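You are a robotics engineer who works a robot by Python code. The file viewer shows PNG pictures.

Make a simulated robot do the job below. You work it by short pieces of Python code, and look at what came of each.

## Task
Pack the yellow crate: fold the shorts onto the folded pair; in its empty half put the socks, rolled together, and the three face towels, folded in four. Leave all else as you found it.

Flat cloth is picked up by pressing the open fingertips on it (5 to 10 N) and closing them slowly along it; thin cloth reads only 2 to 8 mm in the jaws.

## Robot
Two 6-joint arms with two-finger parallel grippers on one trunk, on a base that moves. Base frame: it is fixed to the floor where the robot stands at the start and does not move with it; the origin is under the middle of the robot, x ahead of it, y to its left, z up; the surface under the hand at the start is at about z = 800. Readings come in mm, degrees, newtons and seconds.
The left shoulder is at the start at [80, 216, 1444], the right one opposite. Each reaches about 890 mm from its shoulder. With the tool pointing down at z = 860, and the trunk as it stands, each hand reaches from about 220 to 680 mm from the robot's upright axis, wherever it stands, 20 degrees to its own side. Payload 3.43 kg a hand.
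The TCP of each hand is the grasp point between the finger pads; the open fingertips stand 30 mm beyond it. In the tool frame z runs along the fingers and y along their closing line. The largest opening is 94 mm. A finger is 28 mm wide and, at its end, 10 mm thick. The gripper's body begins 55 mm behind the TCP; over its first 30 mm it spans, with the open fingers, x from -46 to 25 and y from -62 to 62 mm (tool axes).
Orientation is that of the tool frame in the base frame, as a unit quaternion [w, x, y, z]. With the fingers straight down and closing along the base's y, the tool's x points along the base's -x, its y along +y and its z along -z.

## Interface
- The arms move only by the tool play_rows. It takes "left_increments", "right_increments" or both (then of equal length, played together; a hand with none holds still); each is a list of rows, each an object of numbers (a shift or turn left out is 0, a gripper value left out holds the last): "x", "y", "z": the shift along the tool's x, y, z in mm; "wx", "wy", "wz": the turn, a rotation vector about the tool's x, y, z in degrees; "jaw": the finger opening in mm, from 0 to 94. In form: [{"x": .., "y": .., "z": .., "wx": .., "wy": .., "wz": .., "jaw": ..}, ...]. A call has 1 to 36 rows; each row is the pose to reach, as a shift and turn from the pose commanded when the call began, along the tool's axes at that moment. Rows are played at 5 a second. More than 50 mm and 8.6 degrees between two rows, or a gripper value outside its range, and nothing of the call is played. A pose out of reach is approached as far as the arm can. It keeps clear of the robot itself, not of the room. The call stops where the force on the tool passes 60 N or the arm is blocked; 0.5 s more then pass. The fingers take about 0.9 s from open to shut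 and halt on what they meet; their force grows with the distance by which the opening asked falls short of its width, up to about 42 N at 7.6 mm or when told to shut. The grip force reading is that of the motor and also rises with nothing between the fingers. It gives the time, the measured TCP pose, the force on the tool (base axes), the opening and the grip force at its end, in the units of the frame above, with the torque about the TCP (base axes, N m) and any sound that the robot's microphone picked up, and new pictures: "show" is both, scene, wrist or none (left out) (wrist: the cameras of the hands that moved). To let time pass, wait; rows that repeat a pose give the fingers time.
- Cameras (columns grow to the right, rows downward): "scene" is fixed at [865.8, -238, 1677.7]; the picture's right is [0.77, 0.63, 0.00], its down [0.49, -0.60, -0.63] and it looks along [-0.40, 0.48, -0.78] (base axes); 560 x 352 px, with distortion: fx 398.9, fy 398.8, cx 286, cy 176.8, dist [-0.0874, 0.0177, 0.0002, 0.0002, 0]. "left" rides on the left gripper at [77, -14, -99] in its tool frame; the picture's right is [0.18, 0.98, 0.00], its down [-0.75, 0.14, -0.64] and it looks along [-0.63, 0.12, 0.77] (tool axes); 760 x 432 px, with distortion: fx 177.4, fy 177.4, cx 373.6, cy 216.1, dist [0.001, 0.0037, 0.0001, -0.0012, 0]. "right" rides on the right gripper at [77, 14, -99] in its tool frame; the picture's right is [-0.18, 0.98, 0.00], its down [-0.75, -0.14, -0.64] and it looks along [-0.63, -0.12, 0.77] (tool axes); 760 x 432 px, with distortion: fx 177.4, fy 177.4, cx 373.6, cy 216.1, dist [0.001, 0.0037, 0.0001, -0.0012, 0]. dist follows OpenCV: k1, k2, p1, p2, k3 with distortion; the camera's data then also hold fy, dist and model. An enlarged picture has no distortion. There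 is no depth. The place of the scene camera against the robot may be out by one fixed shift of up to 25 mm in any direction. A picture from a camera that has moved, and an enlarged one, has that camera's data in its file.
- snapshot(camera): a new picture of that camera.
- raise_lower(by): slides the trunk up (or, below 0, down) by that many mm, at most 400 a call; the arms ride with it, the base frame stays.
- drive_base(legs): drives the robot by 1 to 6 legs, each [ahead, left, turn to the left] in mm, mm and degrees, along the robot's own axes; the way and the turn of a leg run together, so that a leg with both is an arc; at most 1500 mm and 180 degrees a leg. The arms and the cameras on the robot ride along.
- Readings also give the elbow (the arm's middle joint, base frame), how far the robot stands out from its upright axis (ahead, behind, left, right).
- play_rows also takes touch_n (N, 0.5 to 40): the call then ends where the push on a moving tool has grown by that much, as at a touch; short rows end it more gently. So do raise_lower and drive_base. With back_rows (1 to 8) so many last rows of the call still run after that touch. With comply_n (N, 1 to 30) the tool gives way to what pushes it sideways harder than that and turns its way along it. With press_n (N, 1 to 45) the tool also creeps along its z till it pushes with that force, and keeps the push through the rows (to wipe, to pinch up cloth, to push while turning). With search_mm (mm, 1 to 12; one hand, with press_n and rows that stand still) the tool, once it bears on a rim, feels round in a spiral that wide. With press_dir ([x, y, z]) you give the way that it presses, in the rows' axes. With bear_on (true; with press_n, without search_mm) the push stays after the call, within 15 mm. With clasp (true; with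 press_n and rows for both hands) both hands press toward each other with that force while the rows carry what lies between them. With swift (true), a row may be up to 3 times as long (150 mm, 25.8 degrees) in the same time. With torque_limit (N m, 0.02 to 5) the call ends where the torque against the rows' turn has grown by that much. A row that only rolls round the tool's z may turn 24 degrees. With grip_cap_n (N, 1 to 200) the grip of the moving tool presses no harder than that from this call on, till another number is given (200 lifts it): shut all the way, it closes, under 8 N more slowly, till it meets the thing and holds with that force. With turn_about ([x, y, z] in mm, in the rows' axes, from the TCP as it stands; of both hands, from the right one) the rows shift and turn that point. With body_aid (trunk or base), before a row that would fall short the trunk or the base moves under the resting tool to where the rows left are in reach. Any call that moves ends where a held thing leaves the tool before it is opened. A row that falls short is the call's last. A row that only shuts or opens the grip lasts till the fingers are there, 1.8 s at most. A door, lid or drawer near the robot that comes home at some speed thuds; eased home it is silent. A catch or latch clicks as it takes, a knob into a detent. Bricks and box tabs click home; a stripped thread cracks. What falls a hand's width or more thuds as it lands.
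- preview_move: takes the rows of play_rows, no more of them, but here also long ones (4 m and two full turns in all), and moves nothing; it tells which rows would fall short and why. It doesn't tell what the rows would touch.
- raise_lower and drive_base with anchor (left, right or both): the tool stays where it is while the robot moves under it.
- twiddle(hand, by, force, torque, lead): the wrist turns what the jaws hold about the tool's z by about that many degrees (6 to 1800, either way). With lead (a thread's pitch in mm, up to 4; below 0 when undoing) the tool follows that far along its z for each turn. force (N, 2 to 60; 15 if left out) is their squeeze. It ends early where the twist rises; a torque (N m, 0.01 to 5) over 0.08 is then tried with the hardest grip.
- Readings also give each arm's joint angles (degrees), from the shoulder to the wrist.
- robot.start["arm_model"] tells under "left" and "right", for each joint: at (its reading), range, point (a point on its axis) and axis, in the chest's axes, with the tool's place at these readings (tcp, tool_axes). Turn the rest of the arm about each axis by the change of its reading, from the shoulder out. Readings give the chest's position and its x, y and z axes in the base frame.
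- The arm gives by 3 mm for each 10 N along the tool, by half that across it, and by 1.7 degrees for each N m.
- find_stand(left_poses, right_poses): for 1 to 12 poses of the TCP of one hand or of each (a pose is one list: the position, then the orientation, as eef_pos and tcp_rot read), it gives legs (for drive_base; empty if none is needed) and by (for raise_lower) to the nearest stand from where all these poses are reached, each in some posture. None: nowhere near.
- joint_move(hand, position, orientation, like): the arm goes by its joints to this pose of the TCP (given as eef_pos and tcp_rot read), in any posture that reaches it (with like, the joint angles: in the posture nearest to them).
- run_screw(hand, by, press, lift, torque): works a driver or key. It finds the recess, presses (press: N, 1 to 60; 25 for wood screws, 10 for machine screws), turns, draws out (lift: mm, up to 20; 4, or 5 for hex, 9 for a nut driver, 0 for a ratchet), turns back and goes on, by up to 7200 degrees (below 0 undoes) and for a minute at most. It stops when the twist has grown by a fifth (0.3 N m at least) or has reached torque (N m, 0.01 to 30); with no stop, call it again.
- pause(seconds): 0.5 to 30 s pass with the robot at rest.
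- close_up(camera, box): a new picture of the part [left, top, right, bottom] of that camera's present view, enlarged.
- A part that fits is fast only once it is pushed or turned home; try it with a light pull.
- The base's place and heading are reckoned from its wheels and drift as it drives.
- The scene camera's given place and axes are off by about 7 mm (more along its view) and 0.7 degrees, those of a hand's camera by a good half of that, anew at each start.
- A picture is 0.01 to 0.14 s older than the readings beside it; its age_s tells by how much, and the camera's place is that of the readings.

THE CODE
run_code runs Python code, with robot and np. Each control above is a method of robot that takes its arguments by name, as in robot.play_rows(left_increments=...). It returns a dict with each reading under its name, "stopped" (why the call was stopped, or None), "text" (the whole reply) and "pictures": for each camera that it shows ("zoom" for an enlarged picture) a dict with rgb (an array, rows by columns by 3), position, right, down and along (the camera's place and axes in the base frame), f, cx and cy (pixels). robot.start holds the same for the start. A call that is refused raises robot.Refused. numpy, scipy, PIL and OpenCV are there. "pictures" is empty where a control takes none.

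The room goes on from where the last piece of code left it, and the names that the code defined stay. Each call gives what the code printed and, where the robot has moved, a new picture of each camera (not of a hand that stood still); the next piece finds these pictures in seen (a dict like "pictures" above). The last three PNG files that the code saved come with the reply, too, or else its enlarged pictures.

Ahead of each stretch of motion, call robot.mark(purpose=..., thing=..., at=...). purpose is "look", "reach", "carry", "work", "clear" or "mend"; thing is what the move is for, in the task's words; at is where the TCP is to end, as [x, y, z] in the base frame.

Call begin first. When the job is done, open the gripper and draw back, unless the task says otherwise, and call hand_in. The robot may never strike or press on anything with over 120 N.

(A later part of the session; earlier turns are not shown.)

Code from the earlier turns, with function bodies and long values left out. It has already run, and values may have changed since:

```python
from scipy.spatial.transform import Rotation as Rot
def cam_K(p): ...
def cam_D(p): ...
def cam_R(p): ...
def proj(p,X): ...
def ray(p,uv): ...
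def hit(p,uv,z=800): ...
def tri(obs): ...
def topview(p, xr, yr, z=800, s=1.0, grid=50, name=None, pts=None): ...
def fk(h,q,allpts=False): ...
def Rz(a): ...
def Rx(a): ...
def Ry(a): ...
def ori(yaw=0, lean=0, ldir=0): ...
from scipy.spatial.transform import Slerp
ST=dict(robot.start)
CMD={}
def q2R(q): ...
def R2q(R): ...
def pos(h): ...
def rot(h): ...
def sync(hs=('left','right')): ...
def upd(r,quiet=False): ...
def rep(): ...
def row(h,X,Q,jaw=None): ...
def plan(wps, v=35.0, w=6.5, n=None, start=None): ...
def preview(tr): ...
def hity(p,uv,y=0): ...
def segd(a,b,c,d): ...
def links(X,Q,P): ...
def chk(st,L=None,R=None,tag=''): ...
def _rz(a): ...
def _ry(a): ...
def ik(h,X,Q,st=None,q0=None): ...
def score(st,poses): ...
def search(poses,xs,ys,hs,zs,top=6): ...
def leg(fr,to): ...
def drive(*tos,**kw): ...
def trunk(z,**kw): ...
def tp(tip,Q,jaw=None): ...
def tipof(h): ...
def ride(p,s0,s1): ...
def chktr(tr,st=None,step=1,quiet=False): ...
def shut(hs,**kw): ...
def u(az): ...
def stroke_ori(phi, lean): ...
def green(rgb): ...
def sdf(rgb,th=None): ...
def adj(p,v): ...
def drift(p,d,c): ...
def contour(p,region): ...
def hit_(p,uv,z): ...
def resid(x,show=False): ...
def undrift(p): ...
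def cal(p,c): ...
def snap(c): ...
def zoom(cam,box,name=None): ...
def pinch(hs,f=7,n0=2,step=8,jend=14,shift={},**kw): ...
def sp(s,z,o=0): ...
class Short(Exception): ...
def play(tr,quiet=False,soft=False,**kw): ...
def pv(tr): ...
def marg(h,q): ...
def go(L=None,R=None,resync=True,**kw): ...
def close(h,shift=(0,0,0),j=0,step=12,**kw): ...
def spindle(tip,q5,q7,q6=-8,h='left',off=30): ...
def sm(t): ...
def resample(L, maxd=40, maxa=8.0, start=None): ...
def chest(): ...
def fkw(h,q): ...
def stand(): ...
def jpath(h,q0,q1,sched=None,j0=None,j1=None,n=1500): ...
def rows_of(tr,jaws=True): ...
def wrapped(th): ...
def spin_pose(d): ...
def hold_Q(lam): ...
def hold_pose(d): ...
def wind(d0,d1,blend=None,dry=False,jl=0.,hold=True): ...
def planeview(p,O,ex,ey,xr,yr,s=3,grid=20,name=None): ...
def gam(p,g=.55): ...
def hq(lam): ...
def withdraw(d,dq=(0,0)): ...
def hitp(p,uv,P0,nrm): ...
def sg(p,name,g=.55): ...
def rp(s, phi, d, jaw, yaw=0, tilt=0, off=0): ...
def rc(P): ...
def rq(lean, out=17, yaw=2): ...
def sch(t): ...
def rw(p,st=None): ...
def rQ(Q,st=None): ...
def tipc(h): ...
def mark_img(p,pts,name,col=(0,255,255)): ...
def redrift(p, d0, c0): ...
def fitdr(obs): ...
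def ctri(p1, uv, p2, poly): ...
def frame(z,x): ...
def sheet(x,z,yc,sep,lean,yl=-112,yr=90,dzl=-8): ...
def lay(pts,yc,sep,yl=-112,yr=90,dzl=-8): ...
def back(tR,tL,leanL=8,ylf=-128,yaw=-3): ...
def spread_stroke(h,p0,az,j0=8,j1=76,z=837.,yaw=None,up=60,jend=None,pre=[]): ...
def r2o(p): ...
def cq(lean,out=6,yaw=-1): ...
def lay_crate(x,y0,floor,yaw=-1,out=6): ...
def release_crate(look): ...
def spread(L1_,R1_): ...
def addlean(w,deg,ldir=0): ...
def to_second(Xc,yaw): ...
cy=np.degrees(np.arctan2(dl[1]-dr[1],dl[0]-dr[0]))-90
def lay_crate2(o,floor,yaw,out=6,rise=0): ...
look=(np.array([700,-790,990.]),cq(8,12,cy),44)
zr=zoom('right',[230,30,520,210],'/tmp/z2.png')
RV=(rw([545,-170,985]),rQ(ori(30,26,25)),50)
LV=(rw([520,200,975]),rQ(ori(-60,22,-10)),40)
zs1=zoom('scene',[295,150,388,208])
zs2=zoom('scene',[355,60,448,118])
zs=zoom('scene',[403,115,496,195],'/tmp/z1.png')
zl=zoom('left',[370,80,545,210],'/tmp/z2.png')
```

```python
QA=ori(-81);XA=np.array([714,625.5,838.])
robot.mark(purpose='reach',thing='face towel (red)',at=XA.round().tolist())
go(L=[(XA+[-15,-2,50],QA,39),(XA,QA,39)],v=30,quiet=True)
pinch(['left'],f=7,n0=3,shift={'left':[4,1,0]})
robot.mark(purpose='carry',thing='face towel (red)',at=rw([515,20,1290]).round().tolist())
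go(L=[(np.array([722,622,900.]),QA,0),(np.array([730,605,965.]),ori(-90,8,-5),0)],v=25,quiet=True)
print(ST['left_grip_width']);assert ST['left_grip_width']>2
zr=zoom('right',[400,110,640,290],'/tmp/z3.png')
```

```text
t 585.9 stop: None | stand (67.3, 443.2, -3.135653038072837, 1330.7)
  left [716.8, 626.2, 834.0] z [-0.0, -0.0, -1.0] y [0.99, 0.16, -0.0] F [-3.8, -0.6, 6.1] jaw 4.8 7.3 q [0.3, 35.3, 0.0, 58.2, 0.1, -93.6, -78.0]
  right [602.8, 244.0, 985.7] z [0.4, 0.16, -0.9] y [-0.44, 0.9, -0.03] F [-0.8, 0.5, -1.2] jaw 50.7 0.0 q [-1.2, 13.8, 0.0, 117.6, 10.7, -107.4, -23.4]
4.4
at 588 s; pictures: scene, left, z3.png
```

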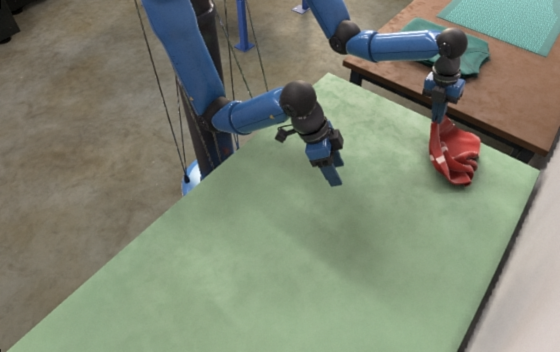

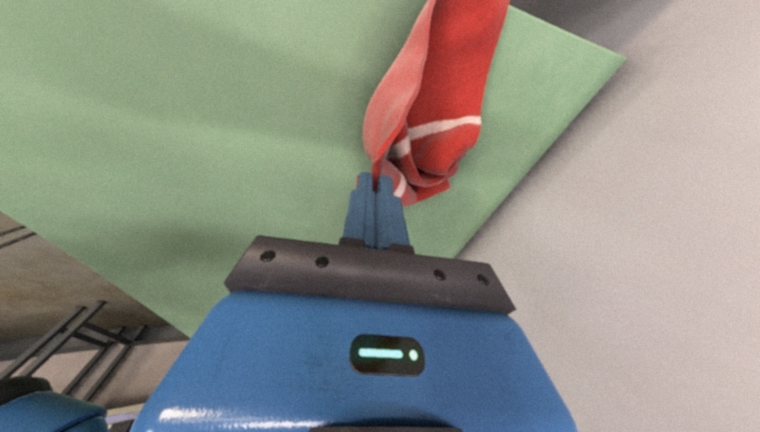

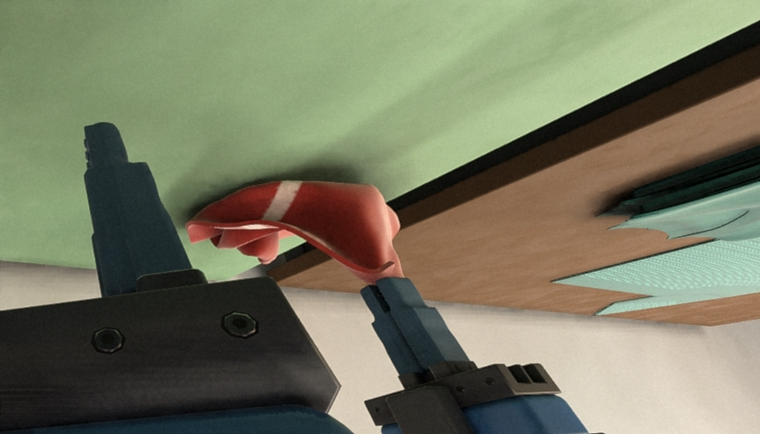

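```python
trunk(1490);CMD['left'][2]=0.
LH=(rw([515,25,1290]),rQ(Rz(-22)@ori(-105,52,-10)),0)
RH=(rw([460,-205,1055]),rQ(ori(70,82,70)),56)
WL=[(rw([595,105,1230]),rQ(ori(-108,34,-18)),0),LH]
WR=[(rw([495,-215,1095]),rQ(ori(52,52,54)),56),RH]
go(L=WL,R=WR,v=28)
zs=zoom('scene',[290,0,510,190],'/tmp/z1.png');zr=zoom('right',[230,10,530,200],'/tmp/z2.png')
```

```text
t 590.3 stop: None | stand (68.6, 443.5, -3.129931990832213, 1489.7)
  left [730.5, 604.8, 1120.4] z [0.14, -0.01, -0.99] y [0.99, 0.01, 0.14] F [-2.1, -0.4, -0.3] jaw 4.4 5.4 q [-1.9, 35.8, 0.0, 80.3, -0.1, -107.9, -84.8]
  right [604.2, 244.3, 1143.8] z [0.4, 0.16, -0.9] y [-0.44, 0.9, -0.03] F [0.0, -0.4, 0.3] jaw 50.7 0.0 q [-1.2, 13.8, 0.0, 117.5, 10.7, -107.3, -23.4]
N 13 margin(deg,joint,row) {'left': (5.4, 5, 3), 'right': (9.2, 5, 0)} clear (396, 0) elbow z 1127 max dq 7 q end {'left': [-19, 16, 0, 136, 10, -101, -101], 'right': [30, 1, 0, 88, 82, -100, -93]}
t 593.4 stop: None | stand (68.6, 443.4, -3.129931990832213, 1489.7)
  left [583.7, 440.7, 1290.9] z [0.64, -0.46, -0.62] y [0.45, -0.43, 0.78] F [-0.1, -0.3, -0.1] jaw 4.4 4.6 q [-19.2, 16.4, 0.0, 136.3, 10.5, -101.6, -101.2]
  right [516.3, 213.2, 1056.1] z [0.39, 0.91, -0.14] y [-0.92, 0.4, 0.0] F [0.8, -2.8, 1.0] jaw 54.7 0.1 q [30.2, 0.7, 0.0, 88.2, 81.7, -99.8, -92.4]
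at 593 s; pictures: scene, right, left, z1.png, z2.png
```

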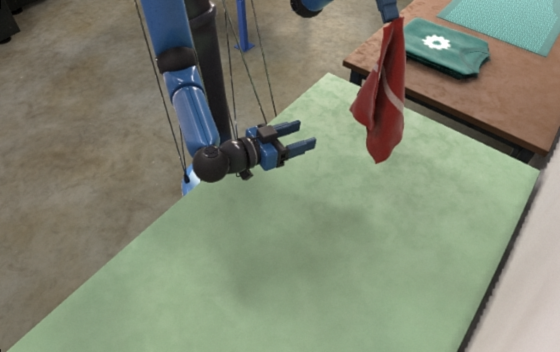

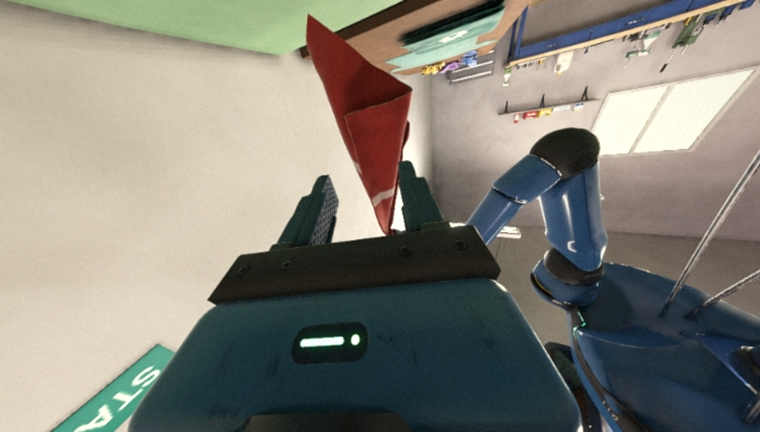

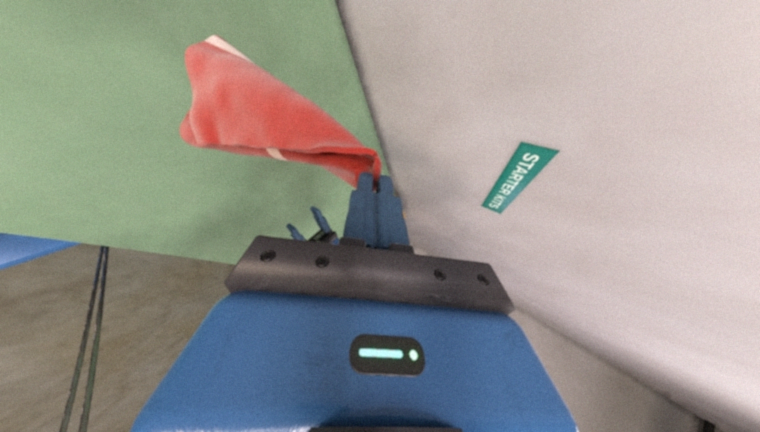

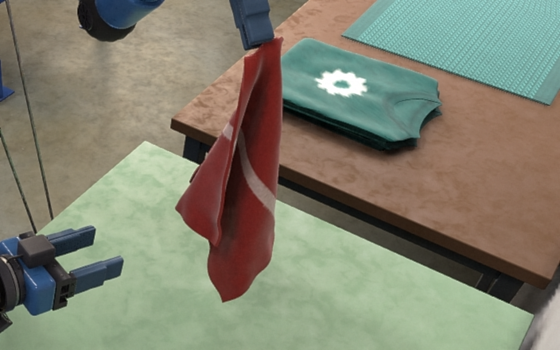

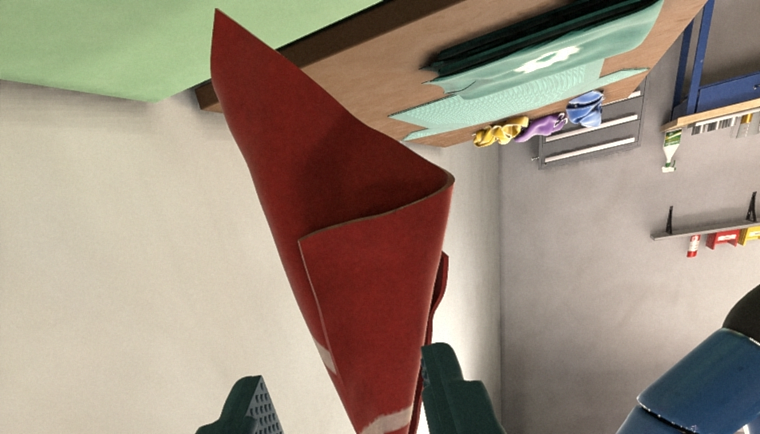

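```python
zs=zoom('scene',[330,65,430,170],'/tmp/z1.png');zr=zoom('right',[310,70,450,200],'/tmp/z2.png')
```

```text
at 596 s; pictures: z1.png, z2.png
```

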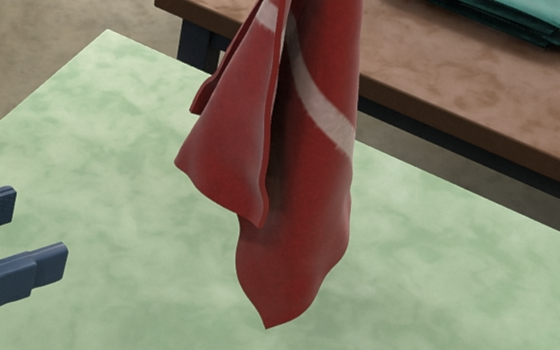

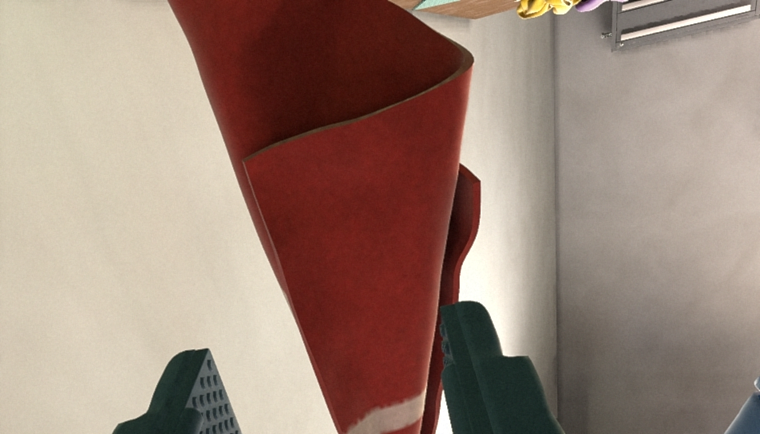

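```python
B=tri([(zs,(260,227)),(zr,(244,160))]);print('B',B,tipof('left').round())
eBC=[(260,227),(238,212),(215,200),(195,187),(182,172),(175,160)]
for uv in [(280,143),(330,127),(380,110),(430,90),(468,68)]: print('BC',uv,ctri(zr,uv,zs,eBC))
eAB=[(262,227),(266,210),(263,185),(268,150),(270,110),(277,60),(282,10)]
for uv in [(256,195),(270,235),(283,280),(298,325)]: print('AB',uv,ctri(zr,uv,zs,eAB))
```

```text
B (array([ 637.2,  382.8, 1004.9]), [0.1, 0.1]) [ 603.  427. 1272.]
BC (280, 143) (array([ 620.2,  389.9, 1001.3]), 0.1, array([244., 216.]))
BC (330, 127) (array([595.4, 394.3, 999.5]), 0.0, array([217., 201.]))
BC (380, 110) (array([573.1, 400.6, 997.3]), 0.0, array([195., 187.]))
BC (430, 90) (array([554.1, 413.7, 994.2]), 0.0, array([181., 171.]))
BC (468, 68) (array([540.9, 427.6, 989.1]), 0.2, array([175., 160.]))
AB (256, 195) (array([ 637.5,  385.7, 1020.3]), 0.2, array([266., 210.]))
AB (270, 235) (array([ 633.4,  383.2, 1038.7]), 0.1, array([264., 191.]))
AB (283, 280) (array([ 631.2,  381.5, 1060.3]), 0.1, array([265., 169.]))
AB (298, 325) (array([ 628.9,  381.8, 1084.1]), 0.1, array([268., 142.]))
at 596 s; pictures: none, as the robot has not moved
```

```python
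sync();CMD['left'][2]=0.;T0=tipof('left');Q0=rot('left');ROT=-44
T1=T0+[0,0,10]
WL=[addlean(tp(T0+(T1-T0)*t,Rz(ROT*t)@Q0,0),7*t,-36+ROT*t) for t in (.33,.66,1)]
Bpred=T1+Rz(ROT)@(B[0]-T0);print(Bpred.round())
Qm=frame([np.cos(np.radians(90)),np.sin(np.radians(90)),-.2],[0,0,-1])
Xm=Bpred+[8,-100,35]
WR=[(pos('right')+(Xm-pos('right'))*t,Slerp([0,1],Rot.from_matrix([rot('right'),Qm]))(t).as_matrix(),46) for t in (.33,.66,1)]
robot.mark(purpose='reach',thing='face towel (red)',at=Xm.round().tolist())
go(L=WL,R=WR,w=4.5)
```

```text
[ 597.  371. 1015.]
N 12 margin(deg,joint,row) {'left': (8.8, 5, 11), 'right': (9.3, 5, 11)} clear (395, 11) elbow z 1128 max dq 5 q end {'left': [-1, 25, 0, 118, 59, -106, -133], 'right': [15, 25, 0, 56, 75, -106, -103]}
t 599.3 stop: None | stand (68.6, 443.3, -3.129931990832213, 1489.7)
  left [598.1, 452.2, 1297.4] z [0.16, -0.84, -0.52] y [0.01, -0.52, 0.85] F [-1.8, -1.3, -1.0] jaw 3.1 42.2 q [-1.1, 24.3, 0.0, 118.1, 59.3, -105.9, -133.1]
  right [604.7, 271.5, 1049.7] z [-0.0, 0.98, -0.2] y [-1.0, -0.0, 0.0] F [0.3, -2.1, -1.1] jaw 46.6 0.1 q [15.0, 24.7, 0.0, 56.4, 75.4, -105.9, -102.8]
at 599 s; pictures: scene, right, left
```

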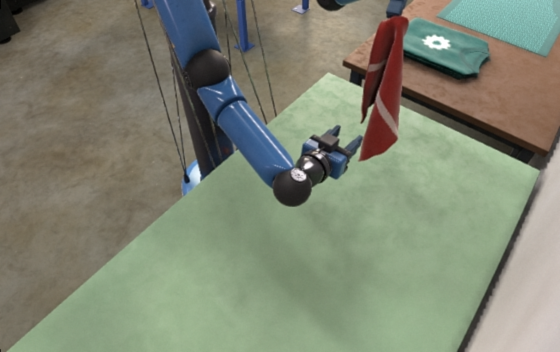

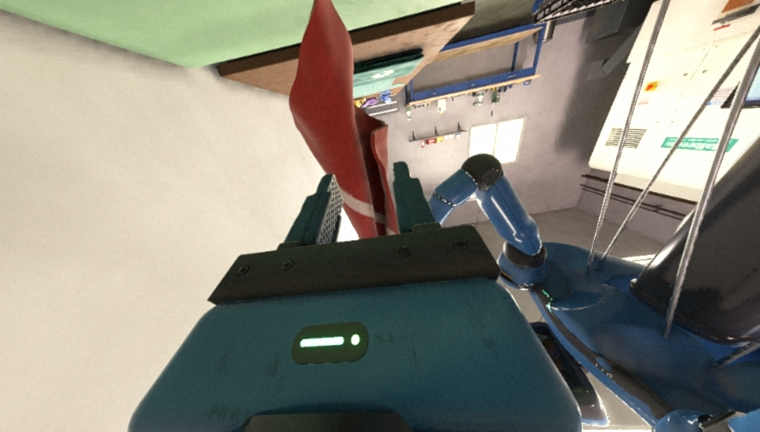

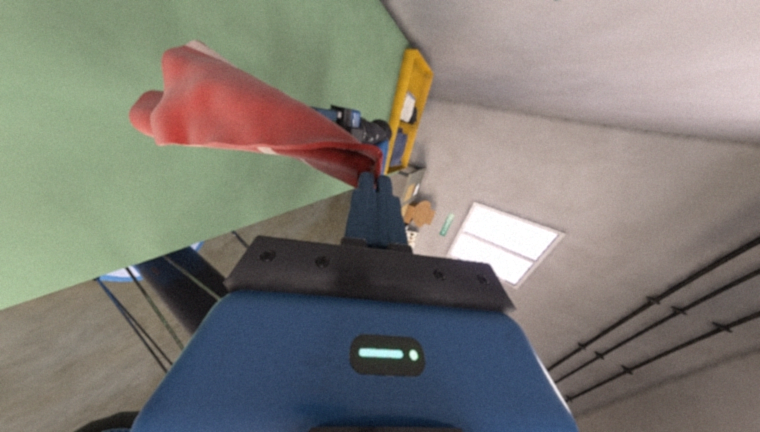

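```python
zs=zoom('scene',[315,65,415,170],'/tmp/z1.png');zr=zoom('right',[300,70,460,210],'/tmp/z2.png')
```

```text
at 601 s; pictures: z1.png, z2.png
```

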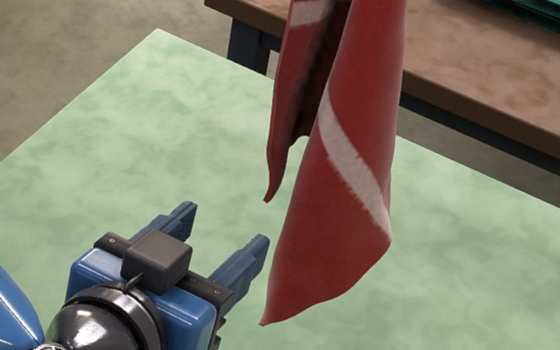

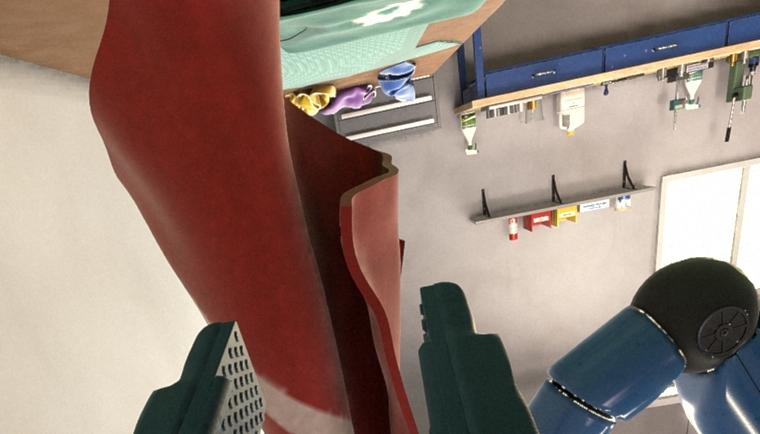

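```python
B=tri([(zs,(267,202)),(zr,(345,205))]);print('B',B,tipof('left').round(),np.linalg.norm(B[0]-tipof('left')))
eAB=[(267,202),(271,182),(269,160),(270,130),(274,90),(282,45),(292,0)]
for uv in [(348,240),(362,275),(382,315),(394,370)]: print('AB',uv,ctri(zr,uv,zs,eAB))
eBC=[(267,202),(276,188),(283,168),(290,145),(300,137),(310,137)]
for uv in [(352,190),(372,180),(392,168)]: print('BC',uv,ctri(zr,uv,zs,eBC))
print('C',tri([(zs,(261,325)),(snap('right'),(323,-6))]))
print('far wall',ctri(zr,(310,250),zs,[(261,325),(275,260),(295,190),(320,115),(340,50)]))
zl=zoom('left',[310,120,440,210],'/tmp/z1.png');z5=zoom('scene',[350,0,443,58],'/tmp/z2.png')
```

```text
B (array([ 601.4,  378.1, 1014. ]), [0.3, 0.3]) [ 603.  427. 1282.] 272.3318145311337
AB (348, 240) (array([ 602.2,  376.8, 1026.1]), 0.0, array([269., 191.]))
AB (362, 275) (array([ 599.5,  379.2, 1040.1]), 0.0, array([270., 174.]))
AB (382, 315) (array([ 594.4,  381.4, 1057.6]), 0.0, array([269., 151.]))
AB (394, 370) (array([ 593.1,  378. , 1080.7]), 0.0, array([270., 128.]))
BC (352, 190) (array([ 598.8,  396.9, 1010.6]), 0.0, array([275., 190.]))
BC (372, 180) (array([ 590.9,  426.3, 1009.8]), 0.0, array([284., 165.]))
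BC (392, 168) (array([ 581.9,  453. , 1007.2]), 0.7, array([290., 145.]))
C (array([619.4, 366.7, 902.3]), [3.9, 3.9])
far wall (array([ 618.5,  384.1, 1027.9]), 0.2, array([294., 193.]))
at 603 s; pictures: z1.png, z2.png
```

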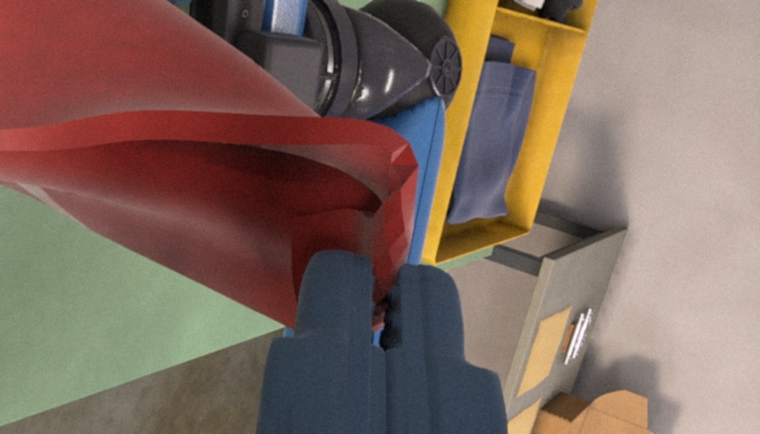

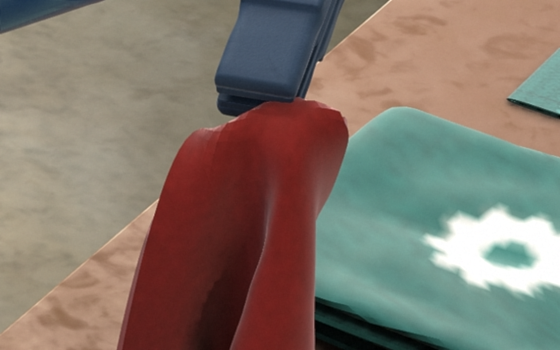

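```python
Bp=B[0];eab=np.array([-.1,.03,.99]);ebc=np.array([-.17,.97,-.15])
Qg=frame([np.cos(np.radians(98)),np.sin(np.radians(98)),-.18],-eab)
grip=Bp+eab*17+ebc*13;Xg=grip-Qg[:,2]*18+Qg[:,1]*10
robot.mark(purpose='reach',thing='face towel (red)',at=Xg.round().tolist())
go(R=[(Xg-Qg[:,2]*50,Qg,35),(Xg,Qg,35)],v=20)
z3=zoom('scene',[320,80,413,150],'/tmp/z1.png');z4=zoom('right',[280,100,460,240],'/tmp/z2.png')
```

```text
N 7 margin(deg,joint,row) {'right': (8.7, 5, 2)} clear (344, 6) elbow z 1175 max dq 4 q end {'right': [3, 24, 0, 53, 77, -101, -111]}
t 604.4 stop: None | stand (68.5, 443.6, -3.129931990832213, 1489.7)
  left [598.1, 452.4, 1297.5] z [0.16, -0.84, -0.52] y [0.01, -0.52, 0.85] F [-2.7, -2.7, -0.9] jaw 3.1 41.9 q [-1.1, 24.3, 0.0, 118.1, 59.2, -105.8, -133.1]
  right [589.6, 373.0, 1030.6] z [-0.14, 0.97, -0.18] y [-0.98, -0.16, -0.1] F [-0.7, -2.8, -0.6] jaw 34.7 0.1 q [2.9, 24.3, 0.0, 52.7, 76.7, -101.1, -111.2]
at 605 s; pictures: scene, right, z1.png, z2.png
```

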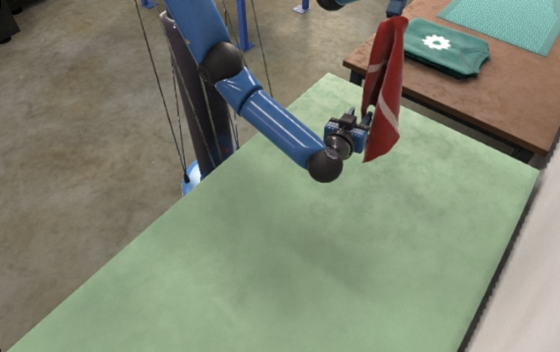

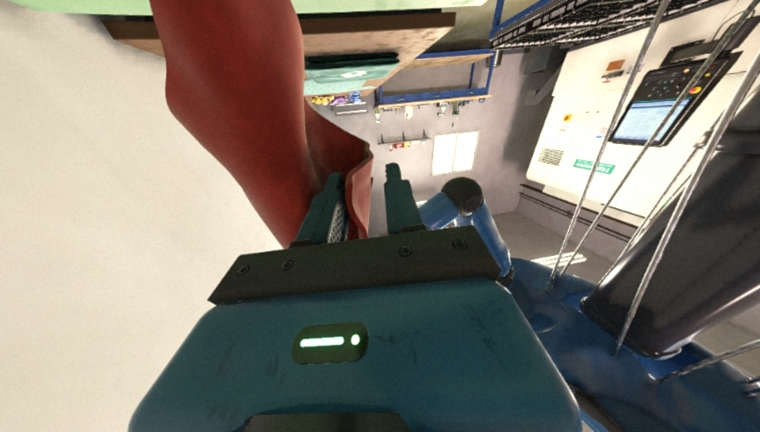

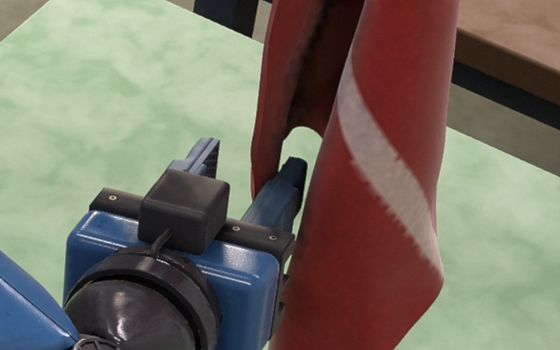

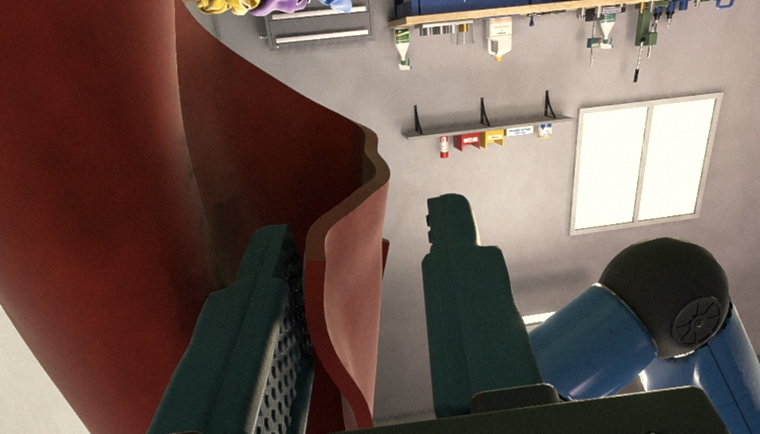

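```python
r=robot.play_rows(right_increments=[{'jaw':18.},{'jaw':0.},{'jaw':0.}]);upd(r,True);sync();CMD['right'][2]=0.;CMD['left'][2]=0.
print(ST['right_grip_width'],ST['right_finger_force']);assert ST['right_grip_width']>1.5
WL,WR=spread(*sheet(545,1130,420,242,32,dzl=-3))
WL=[addlean(w,d) for w,d in zip(WL,(5,5,3,0))]
robot.mark(purpose='work',thing='face towel (red)',at=WR[-1][0].round().tolist())
go(L=WL,R=WR)
```

```text
6.8 42.1
tips apart 258.0
N 15 margin(deg,joint,row) {'left': (5.8, 3, 9), 'right': (10.7, 5, 14)} clear (242, 14) elbow z 1127 max dq 9 q end {'left': [-20, 0, 0, 136, -13, -105, -95], 'right': [-18, 1, 0, 134, -8, -104, -79]}
t 610.2 stop: None | stand (68.2, 443.4, -3.129931990832213, 1489.7)
  left [528.5, 541.1, 1152.8] z [0.53, -0.0, -0.85] y [0.78, -0.38, 0.49] F [-1.5, 0.9, 1.5] jaw 2.7 42.2 q [-20.4, -0.6, 0.0, 135.9, -12.6, -104.9, -95.3]
  right [528.6, 298.8, 1155.5] z [0.53, -0.0, -0.85] y [-0.85, -0.0, -0.53] F [-1.2, 0.0, -1.2] jaw 6.5 41.9 q [-18.0, 1.1, 0.0, 134.5, -8.1, -104.0, -79.6]
at 610 s; pictures: scene, right, left
```

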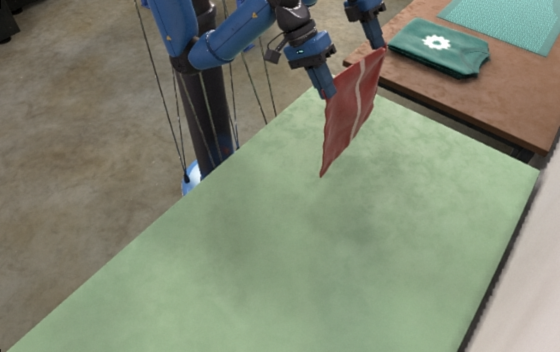

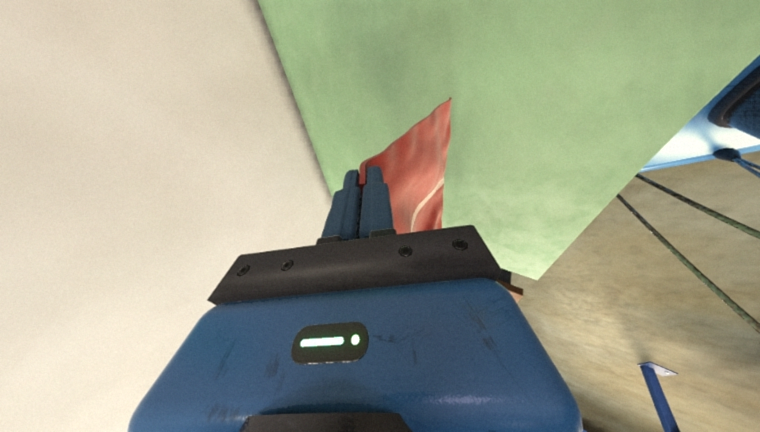

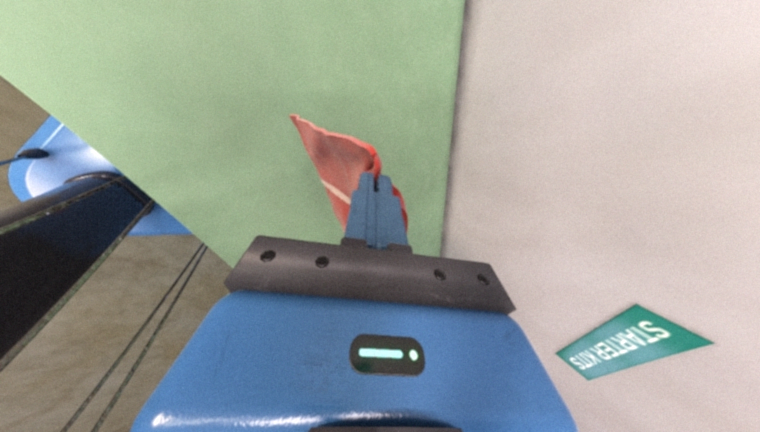

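```python
z3=zoom('scene',[260,10,460,190],'/tmp/z1.png');zl=zoom('left',[250,70,470,240],'/tmp/z2.png');zr=zoom('right',[310,60,510,240],'/tmp/z3.png')
```

```text
at 612 s; pictures: z1.png, z2.png, z3.png
```

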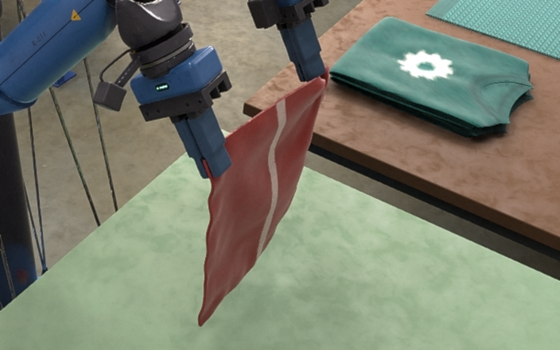

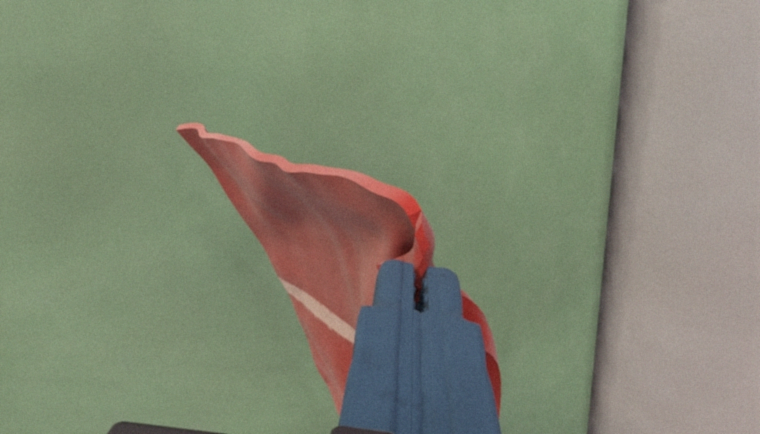

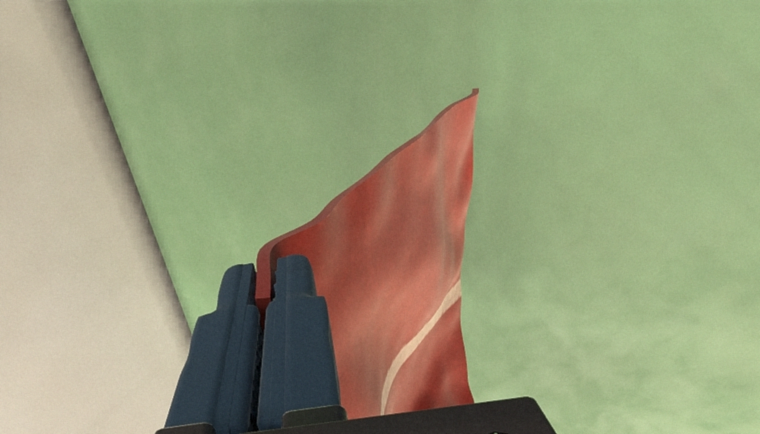

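```python
C,e=tri([(z3,(200,326)),(zr,(476,90))]);print(C,e,tipof('left').round(),tipof('right').round())
Dd=ctri(zl,(178,128),z3,[(315,130),(305,165),(297,185),(285,210),(270,238)]);print(Dd,np.linalg.norm(Dd[0]-C))
for z in (850,860,870,880): print(z,hit(zl,(178,128),z),np.linalg.norm(hit(zl,(178,128),z)[0]-C).round())
```

```text
[548.9 290.4 859.7] [0.3, 0.3] [ 544.  541. 1127.] [ 545.  299. 1130.]
(array([526.9, 578.6, 843.4]), 0.0, array([282., 216.])) 289.49772019827725
850 [[526.3 579.2 850. ]] 290.0
860 [[525.4 580.2 860. ]] 291.0
870 [[524.4 581.2 870. ]] 292.0
880 [[523.5 582.2 880. ]] 294.0
at 612 s; pictures: none, as the robot has not moved
```

```python
WL,WR=lay([(512,1092,28),(518,1068,24),(554,1048,20),(602,1003,14),(676,928,8)],420,242,dzl=0)
robot.mark(purpose='work',thing='face towel (red)',at=WR[-1][0].round().tolist())
go(L=WL,R=WR,v=22)
z3=zoom('scene',[270,80,470,260],'/tmp/z1.png');pl_=snap('left');pr=snap('right')
```

```text
N 15 margin(deg,joint,row) {'left': (9.9, 3, 1), 'right': (11.0, 5, 0)} clear (242, 0) elbow z 1126 max dq 7 q end {'left': [-10, 23, 0, 71, -2, -87, -99], 'right': [-12, 26, 0, 67, -1, -85, -82]}
t 615.1 stop: None | stand (68.3, 443.5, -3.129931990832213, 1489.7)
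  left [671.6, 541.7, 956.5] z [0.13, -0.0, -0.99] y [0.92, -0.37, 0.12] F [-2.8, -0.4, 0.2] jaw 2.7 42.3 q [-10.0, 23.5, 0.0, 71.0, -1.7, -87.1, -98.9]
  right [671.7, 298.7, 957.7] z [0.15, 0.0, -0.99] y [-0.99, 0.0, -0.15] F [-0.6, 1.3, 0.1] jaw 6.5 42.1 q [-11.5, 26.0, 0.0, 67.2, -1.2, -84.9, -81.3]
at 615 s; pictures: scene, right, left, z1.png
```

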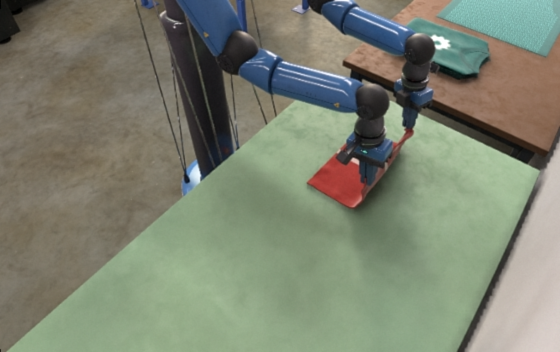

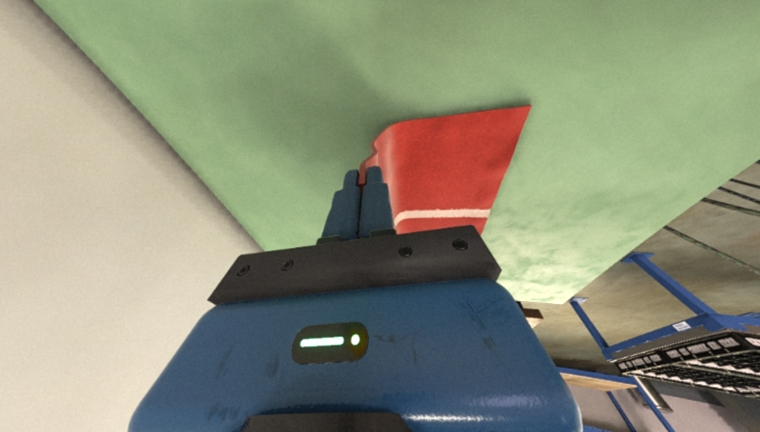

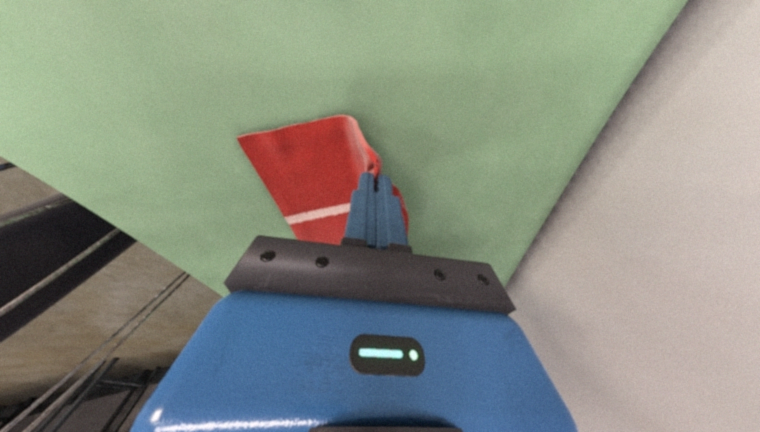

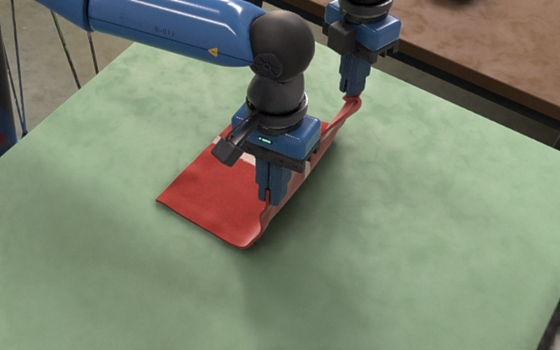

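```python
C=hit(pr,(531,104),804)[0];D=hit(pl_,(237,138),804)[0]
print('C',C,hit(z3,(156,199),804),'D',D,np.linalg.norm(C-D))
zl=zoom('left',[310,105,440,225],'/tmp/z1.png');zs=zoom('scene',[360,105,453,175],'/tmp/z2.png')
```

```text
C [507.  291.3 804. ] [[506.5 293.3 804. ]] D [524.1 585.1 804. ] 294.2972137142994
at 616 s; pictures: z1.png, z2.png
```

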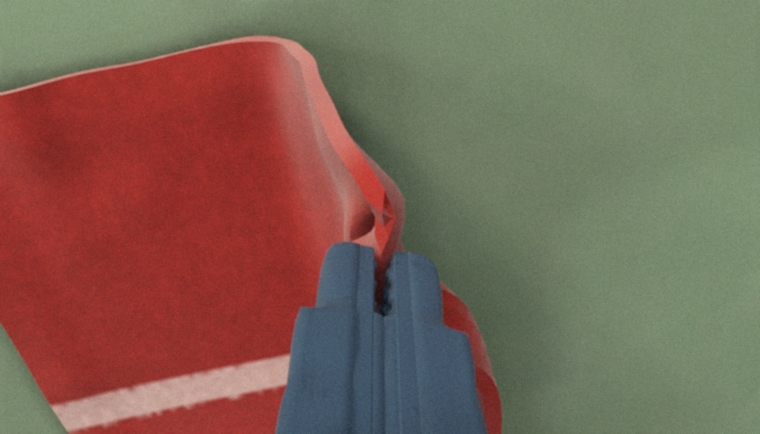

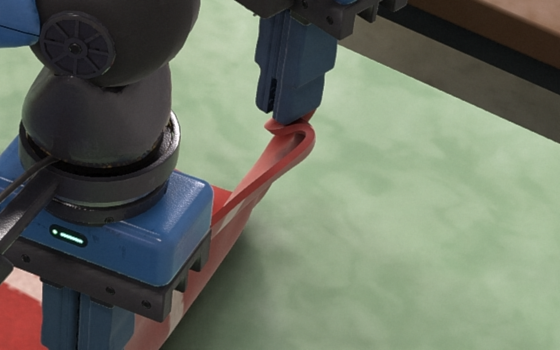

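```python
tR=np.array([532,307,818.]);tL=np.array([563,568,842.])
WL,WR=back(tR,tL,leanL=4,ylf=-125,yaw=-3.3)
for w,f in zip(WL,(.33,.66,.89,1)):
    w[0][1]+=(tL[1]-541.7)*(min(1,f*1.7)-f)*0.75
print([round(float(np.linalg.norm(a[0]+30*a[1][:,2]-b[0]-30*b[1][:,2]))) for a,b in zip(WL,WR)])
robot.mark(purpose='work',thing='face towel (red)',at=WR[-1][0].round().tolist())
go(L=WL,R=WR,v=20,w=5)
zl=zoom('left',[260,70,500,240],'/tmp/z2.png');zs=zoom('scene',[325,105,425,185],'/tmp/z1.png')
```

```text
[254, 262, 263, 264]
N 13 margin(deg,joint,row) {'left': (28.5, 5, 0), 'right': (30.4, 5, 0)} clear (245, 0) elbow z 1126 max dq 7 q end {'left': [-9, 7, 0, 79, -1, -82, -112], 'right': [-26, -12, 0, 80, -41, -30, -35]}
t 618.7 stop: None | stand (68.1, 443.6, -3.129931990832213, 1489.7)
  left [560.9, 567.1, 871.7] z [0.07, -0.0, -1.0] y [0.82, -0.57, 0.06] F [-2.1, 0.2, 2.5] jaw 2.7 42.0 q [-9.5, 7.1, 0.0, 79.1, -0.8, -81.9, -112.2]
  right [508.8, 308.6, 839.5] z [0.74, -0.04, -0.68] y [-0.67, 0.04, -0.74] F [0.3, -1.8, 1.6] jaw 6.1 42.5 q [-25.9, -12.5, 0.0, 81.2, -39.6, -30.2, -36.0]
at 619 s; pictures: scene, right, left, z2.png, z1.png
```

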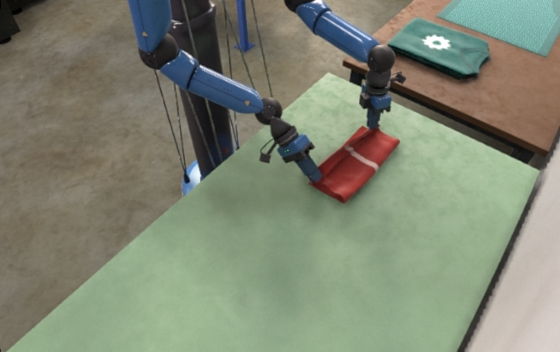

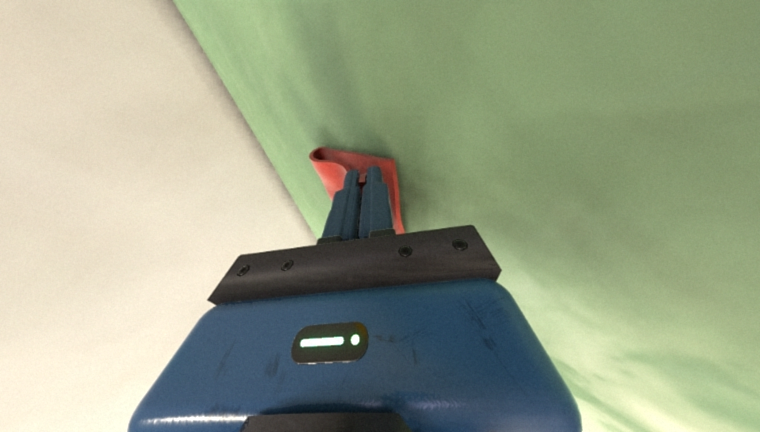

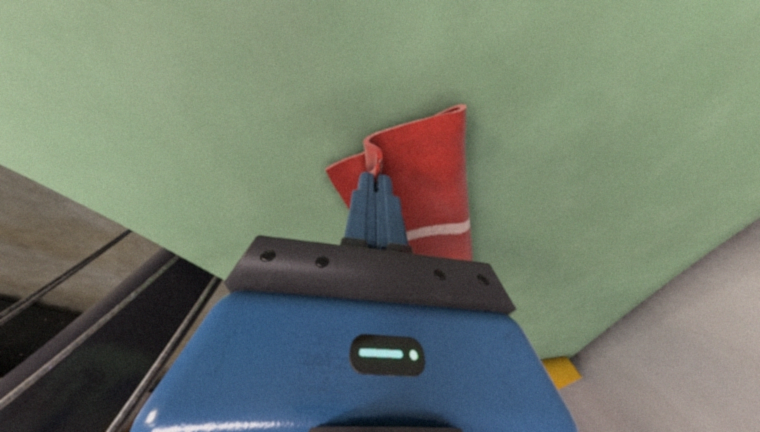

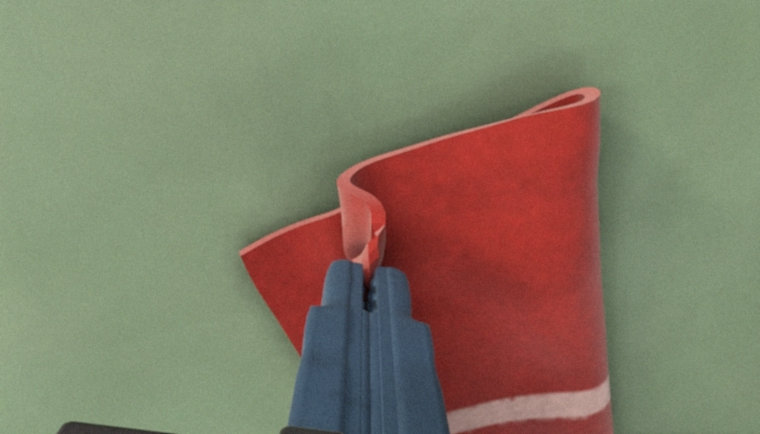

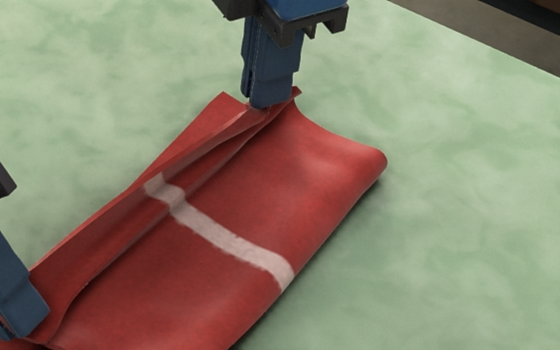

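```python
zr=zoom('right',[290,130,430,240],'/tmp/z3.png')
print('D',hit(zl,(240,253),804),'fold L',tri([(zl,(600,93)),(zs,(387,160))]),'bend',tri([(zl,(340,180)),(zs,(305,116))]),'kink',tri([(zl,(382,232)),(zs,(299,90))]))
z3=zoom('scene',[295,110,415,210],'/tmp/z2.png');t1=topview(z3,(460,740),(240,640),z=810,s=1.8,name='/tmp/z1.png',grid=50)
```

```text
D [[522.7 586.8 804. ]] fold L (array([655.2, 586.4, 815.7]), [0.1, 0.1]) bend (array([578.3, 597.8, 810.6]), [7.7, 7.7]) kink (array([579.7, 586. , 842.6]), [1.0, 1.0])
at 619 s; pictures: z3.png, z2.png, z1.png
```

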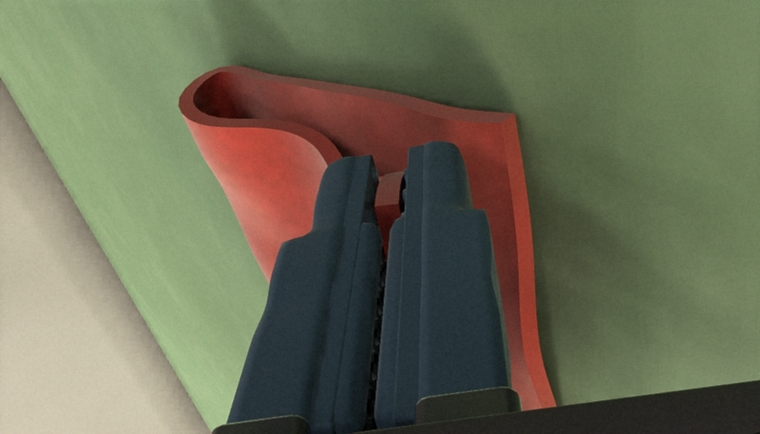

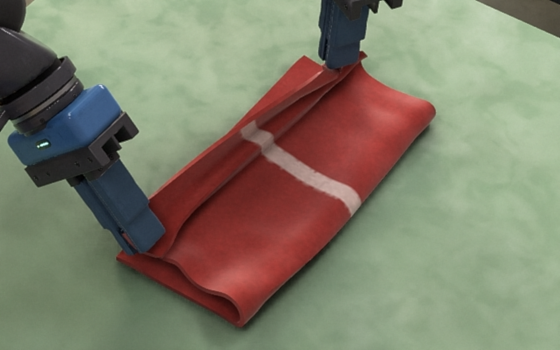

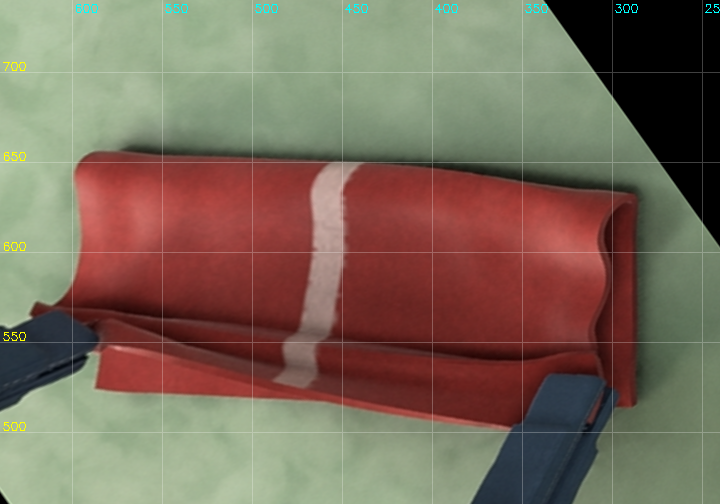

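```python
def pair(xr,zr_,lean,yl,xl=13,zl_=9,yr=303,sep=256,leanL=None):
    return tp([xr+xl,yr+sep,zr_+zl_],ori(yl,min(lean,10) if leanL is None else leanL,-3),0),tp([xr,yr,zr_],ori(87,lean,-3),0)
P_=[pair(556,880,36,-122,16,14,306),pair(615,930,20,-116,yr=303),pair(665,930,10,-113,yr=300),pair(698,900,4,-112,yr=298)]
WL,WR=[p[0] for p in P_],[p[1] for p in P_]
robot.mark(purpose='mend',thing='face towel (red)',at=WR[-1][0].round().tolist())
go(L=WL,R=WR,v=22,w=5.5)
pl_=snap('left');pr=snap('right');z3=zoom('scene',[295,100,435,220],'/tmp/z2.png')
```

```text
N 14 margin(deg,joint,row) {'left': (23.6, 5, 7), 'right': (29.7, 5, 10)} clear (256, 9) elbow z 1126 max dq 10 q end {'left': [-7, 34, 0, 51, -1, -81, -101], 'right': [-11, 36, 0, 46, -1, -78, -79]}
t 622.1 stop: None | stand (68.0, 443.5, -3.129931990832213, 1489.7)
  left [708.8, 554.4, 939.1] z [0.07, -0.0, -1.0] y [0.93, -0.37, 0.07] F [-1.0, 0.0, -0.9] jaw 2.7 42.1 q [-7.4, 33.3, 0.0, 51.8, -0.6, -81.0, -101.3]
  right [696.3, 297.9, 930.2] z [0.07, -0.01, -1.0] y [-1.0, 0.05, -0.07] F [-1.6, -0.5, -2.2] jaw 2.7 42.4 q [-11.0, 35.9, 0.0, 45.7, -1.1, -77.7, -78.9]
at 622 s; pictures: scene, right, left, z2.png
```

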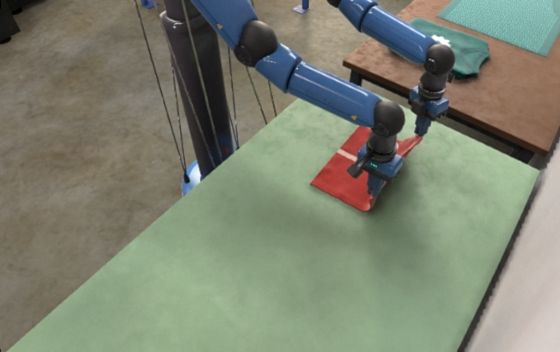

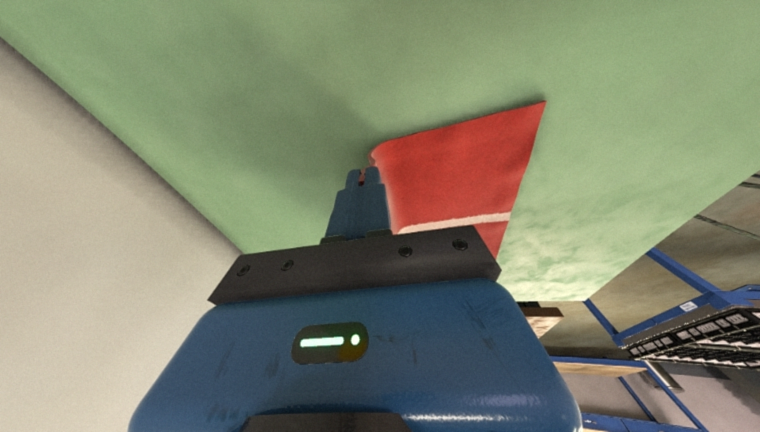

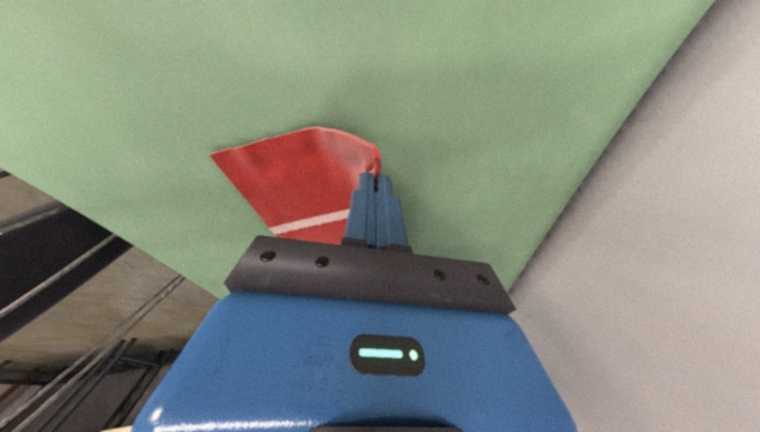

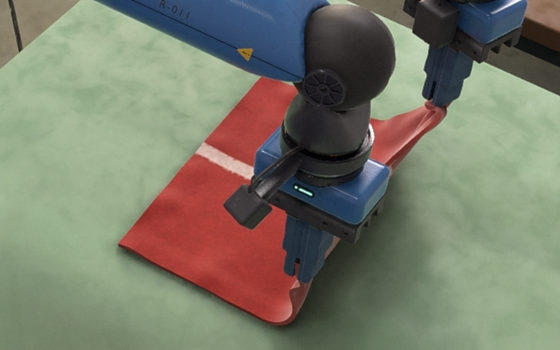

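```python
C=hit(pr,(546,101),804)[0];D=hit(pl_,(210,155),804)[0];print('C',C,hit(z3,(118,245),804),'D',D,np.linalg.norm(C-D))
print('R contact',hit(pr,(385,141),806),hit(z3,(272,323),804),'L contact',hit(pl_,(315,126),804))
zl=zoom('left',[290,105,420,205],'/tmp/z1.png');zr=zoom('right',[325,125,435,205],'/tmp/z3.png');zs=zoom('scene',[345,120,445,220],'/tmp/z2.png')
print(tipof('left').round(),tipof('right').round())
```

```text
C [515.8 294.4 804. ] [[516.4 293.2 804. ]] D [513.2 587.  804. ] 292.61155137827353
R contact [[684.6 297.  806. ]] [[684.1 299.3 804. ]] L contact [[654.3 591.6 804. ]]
[711. 554. 909.] [698. 298. 900.]
at 622 s; pictures: z1.png, z3.png, z2.png
```

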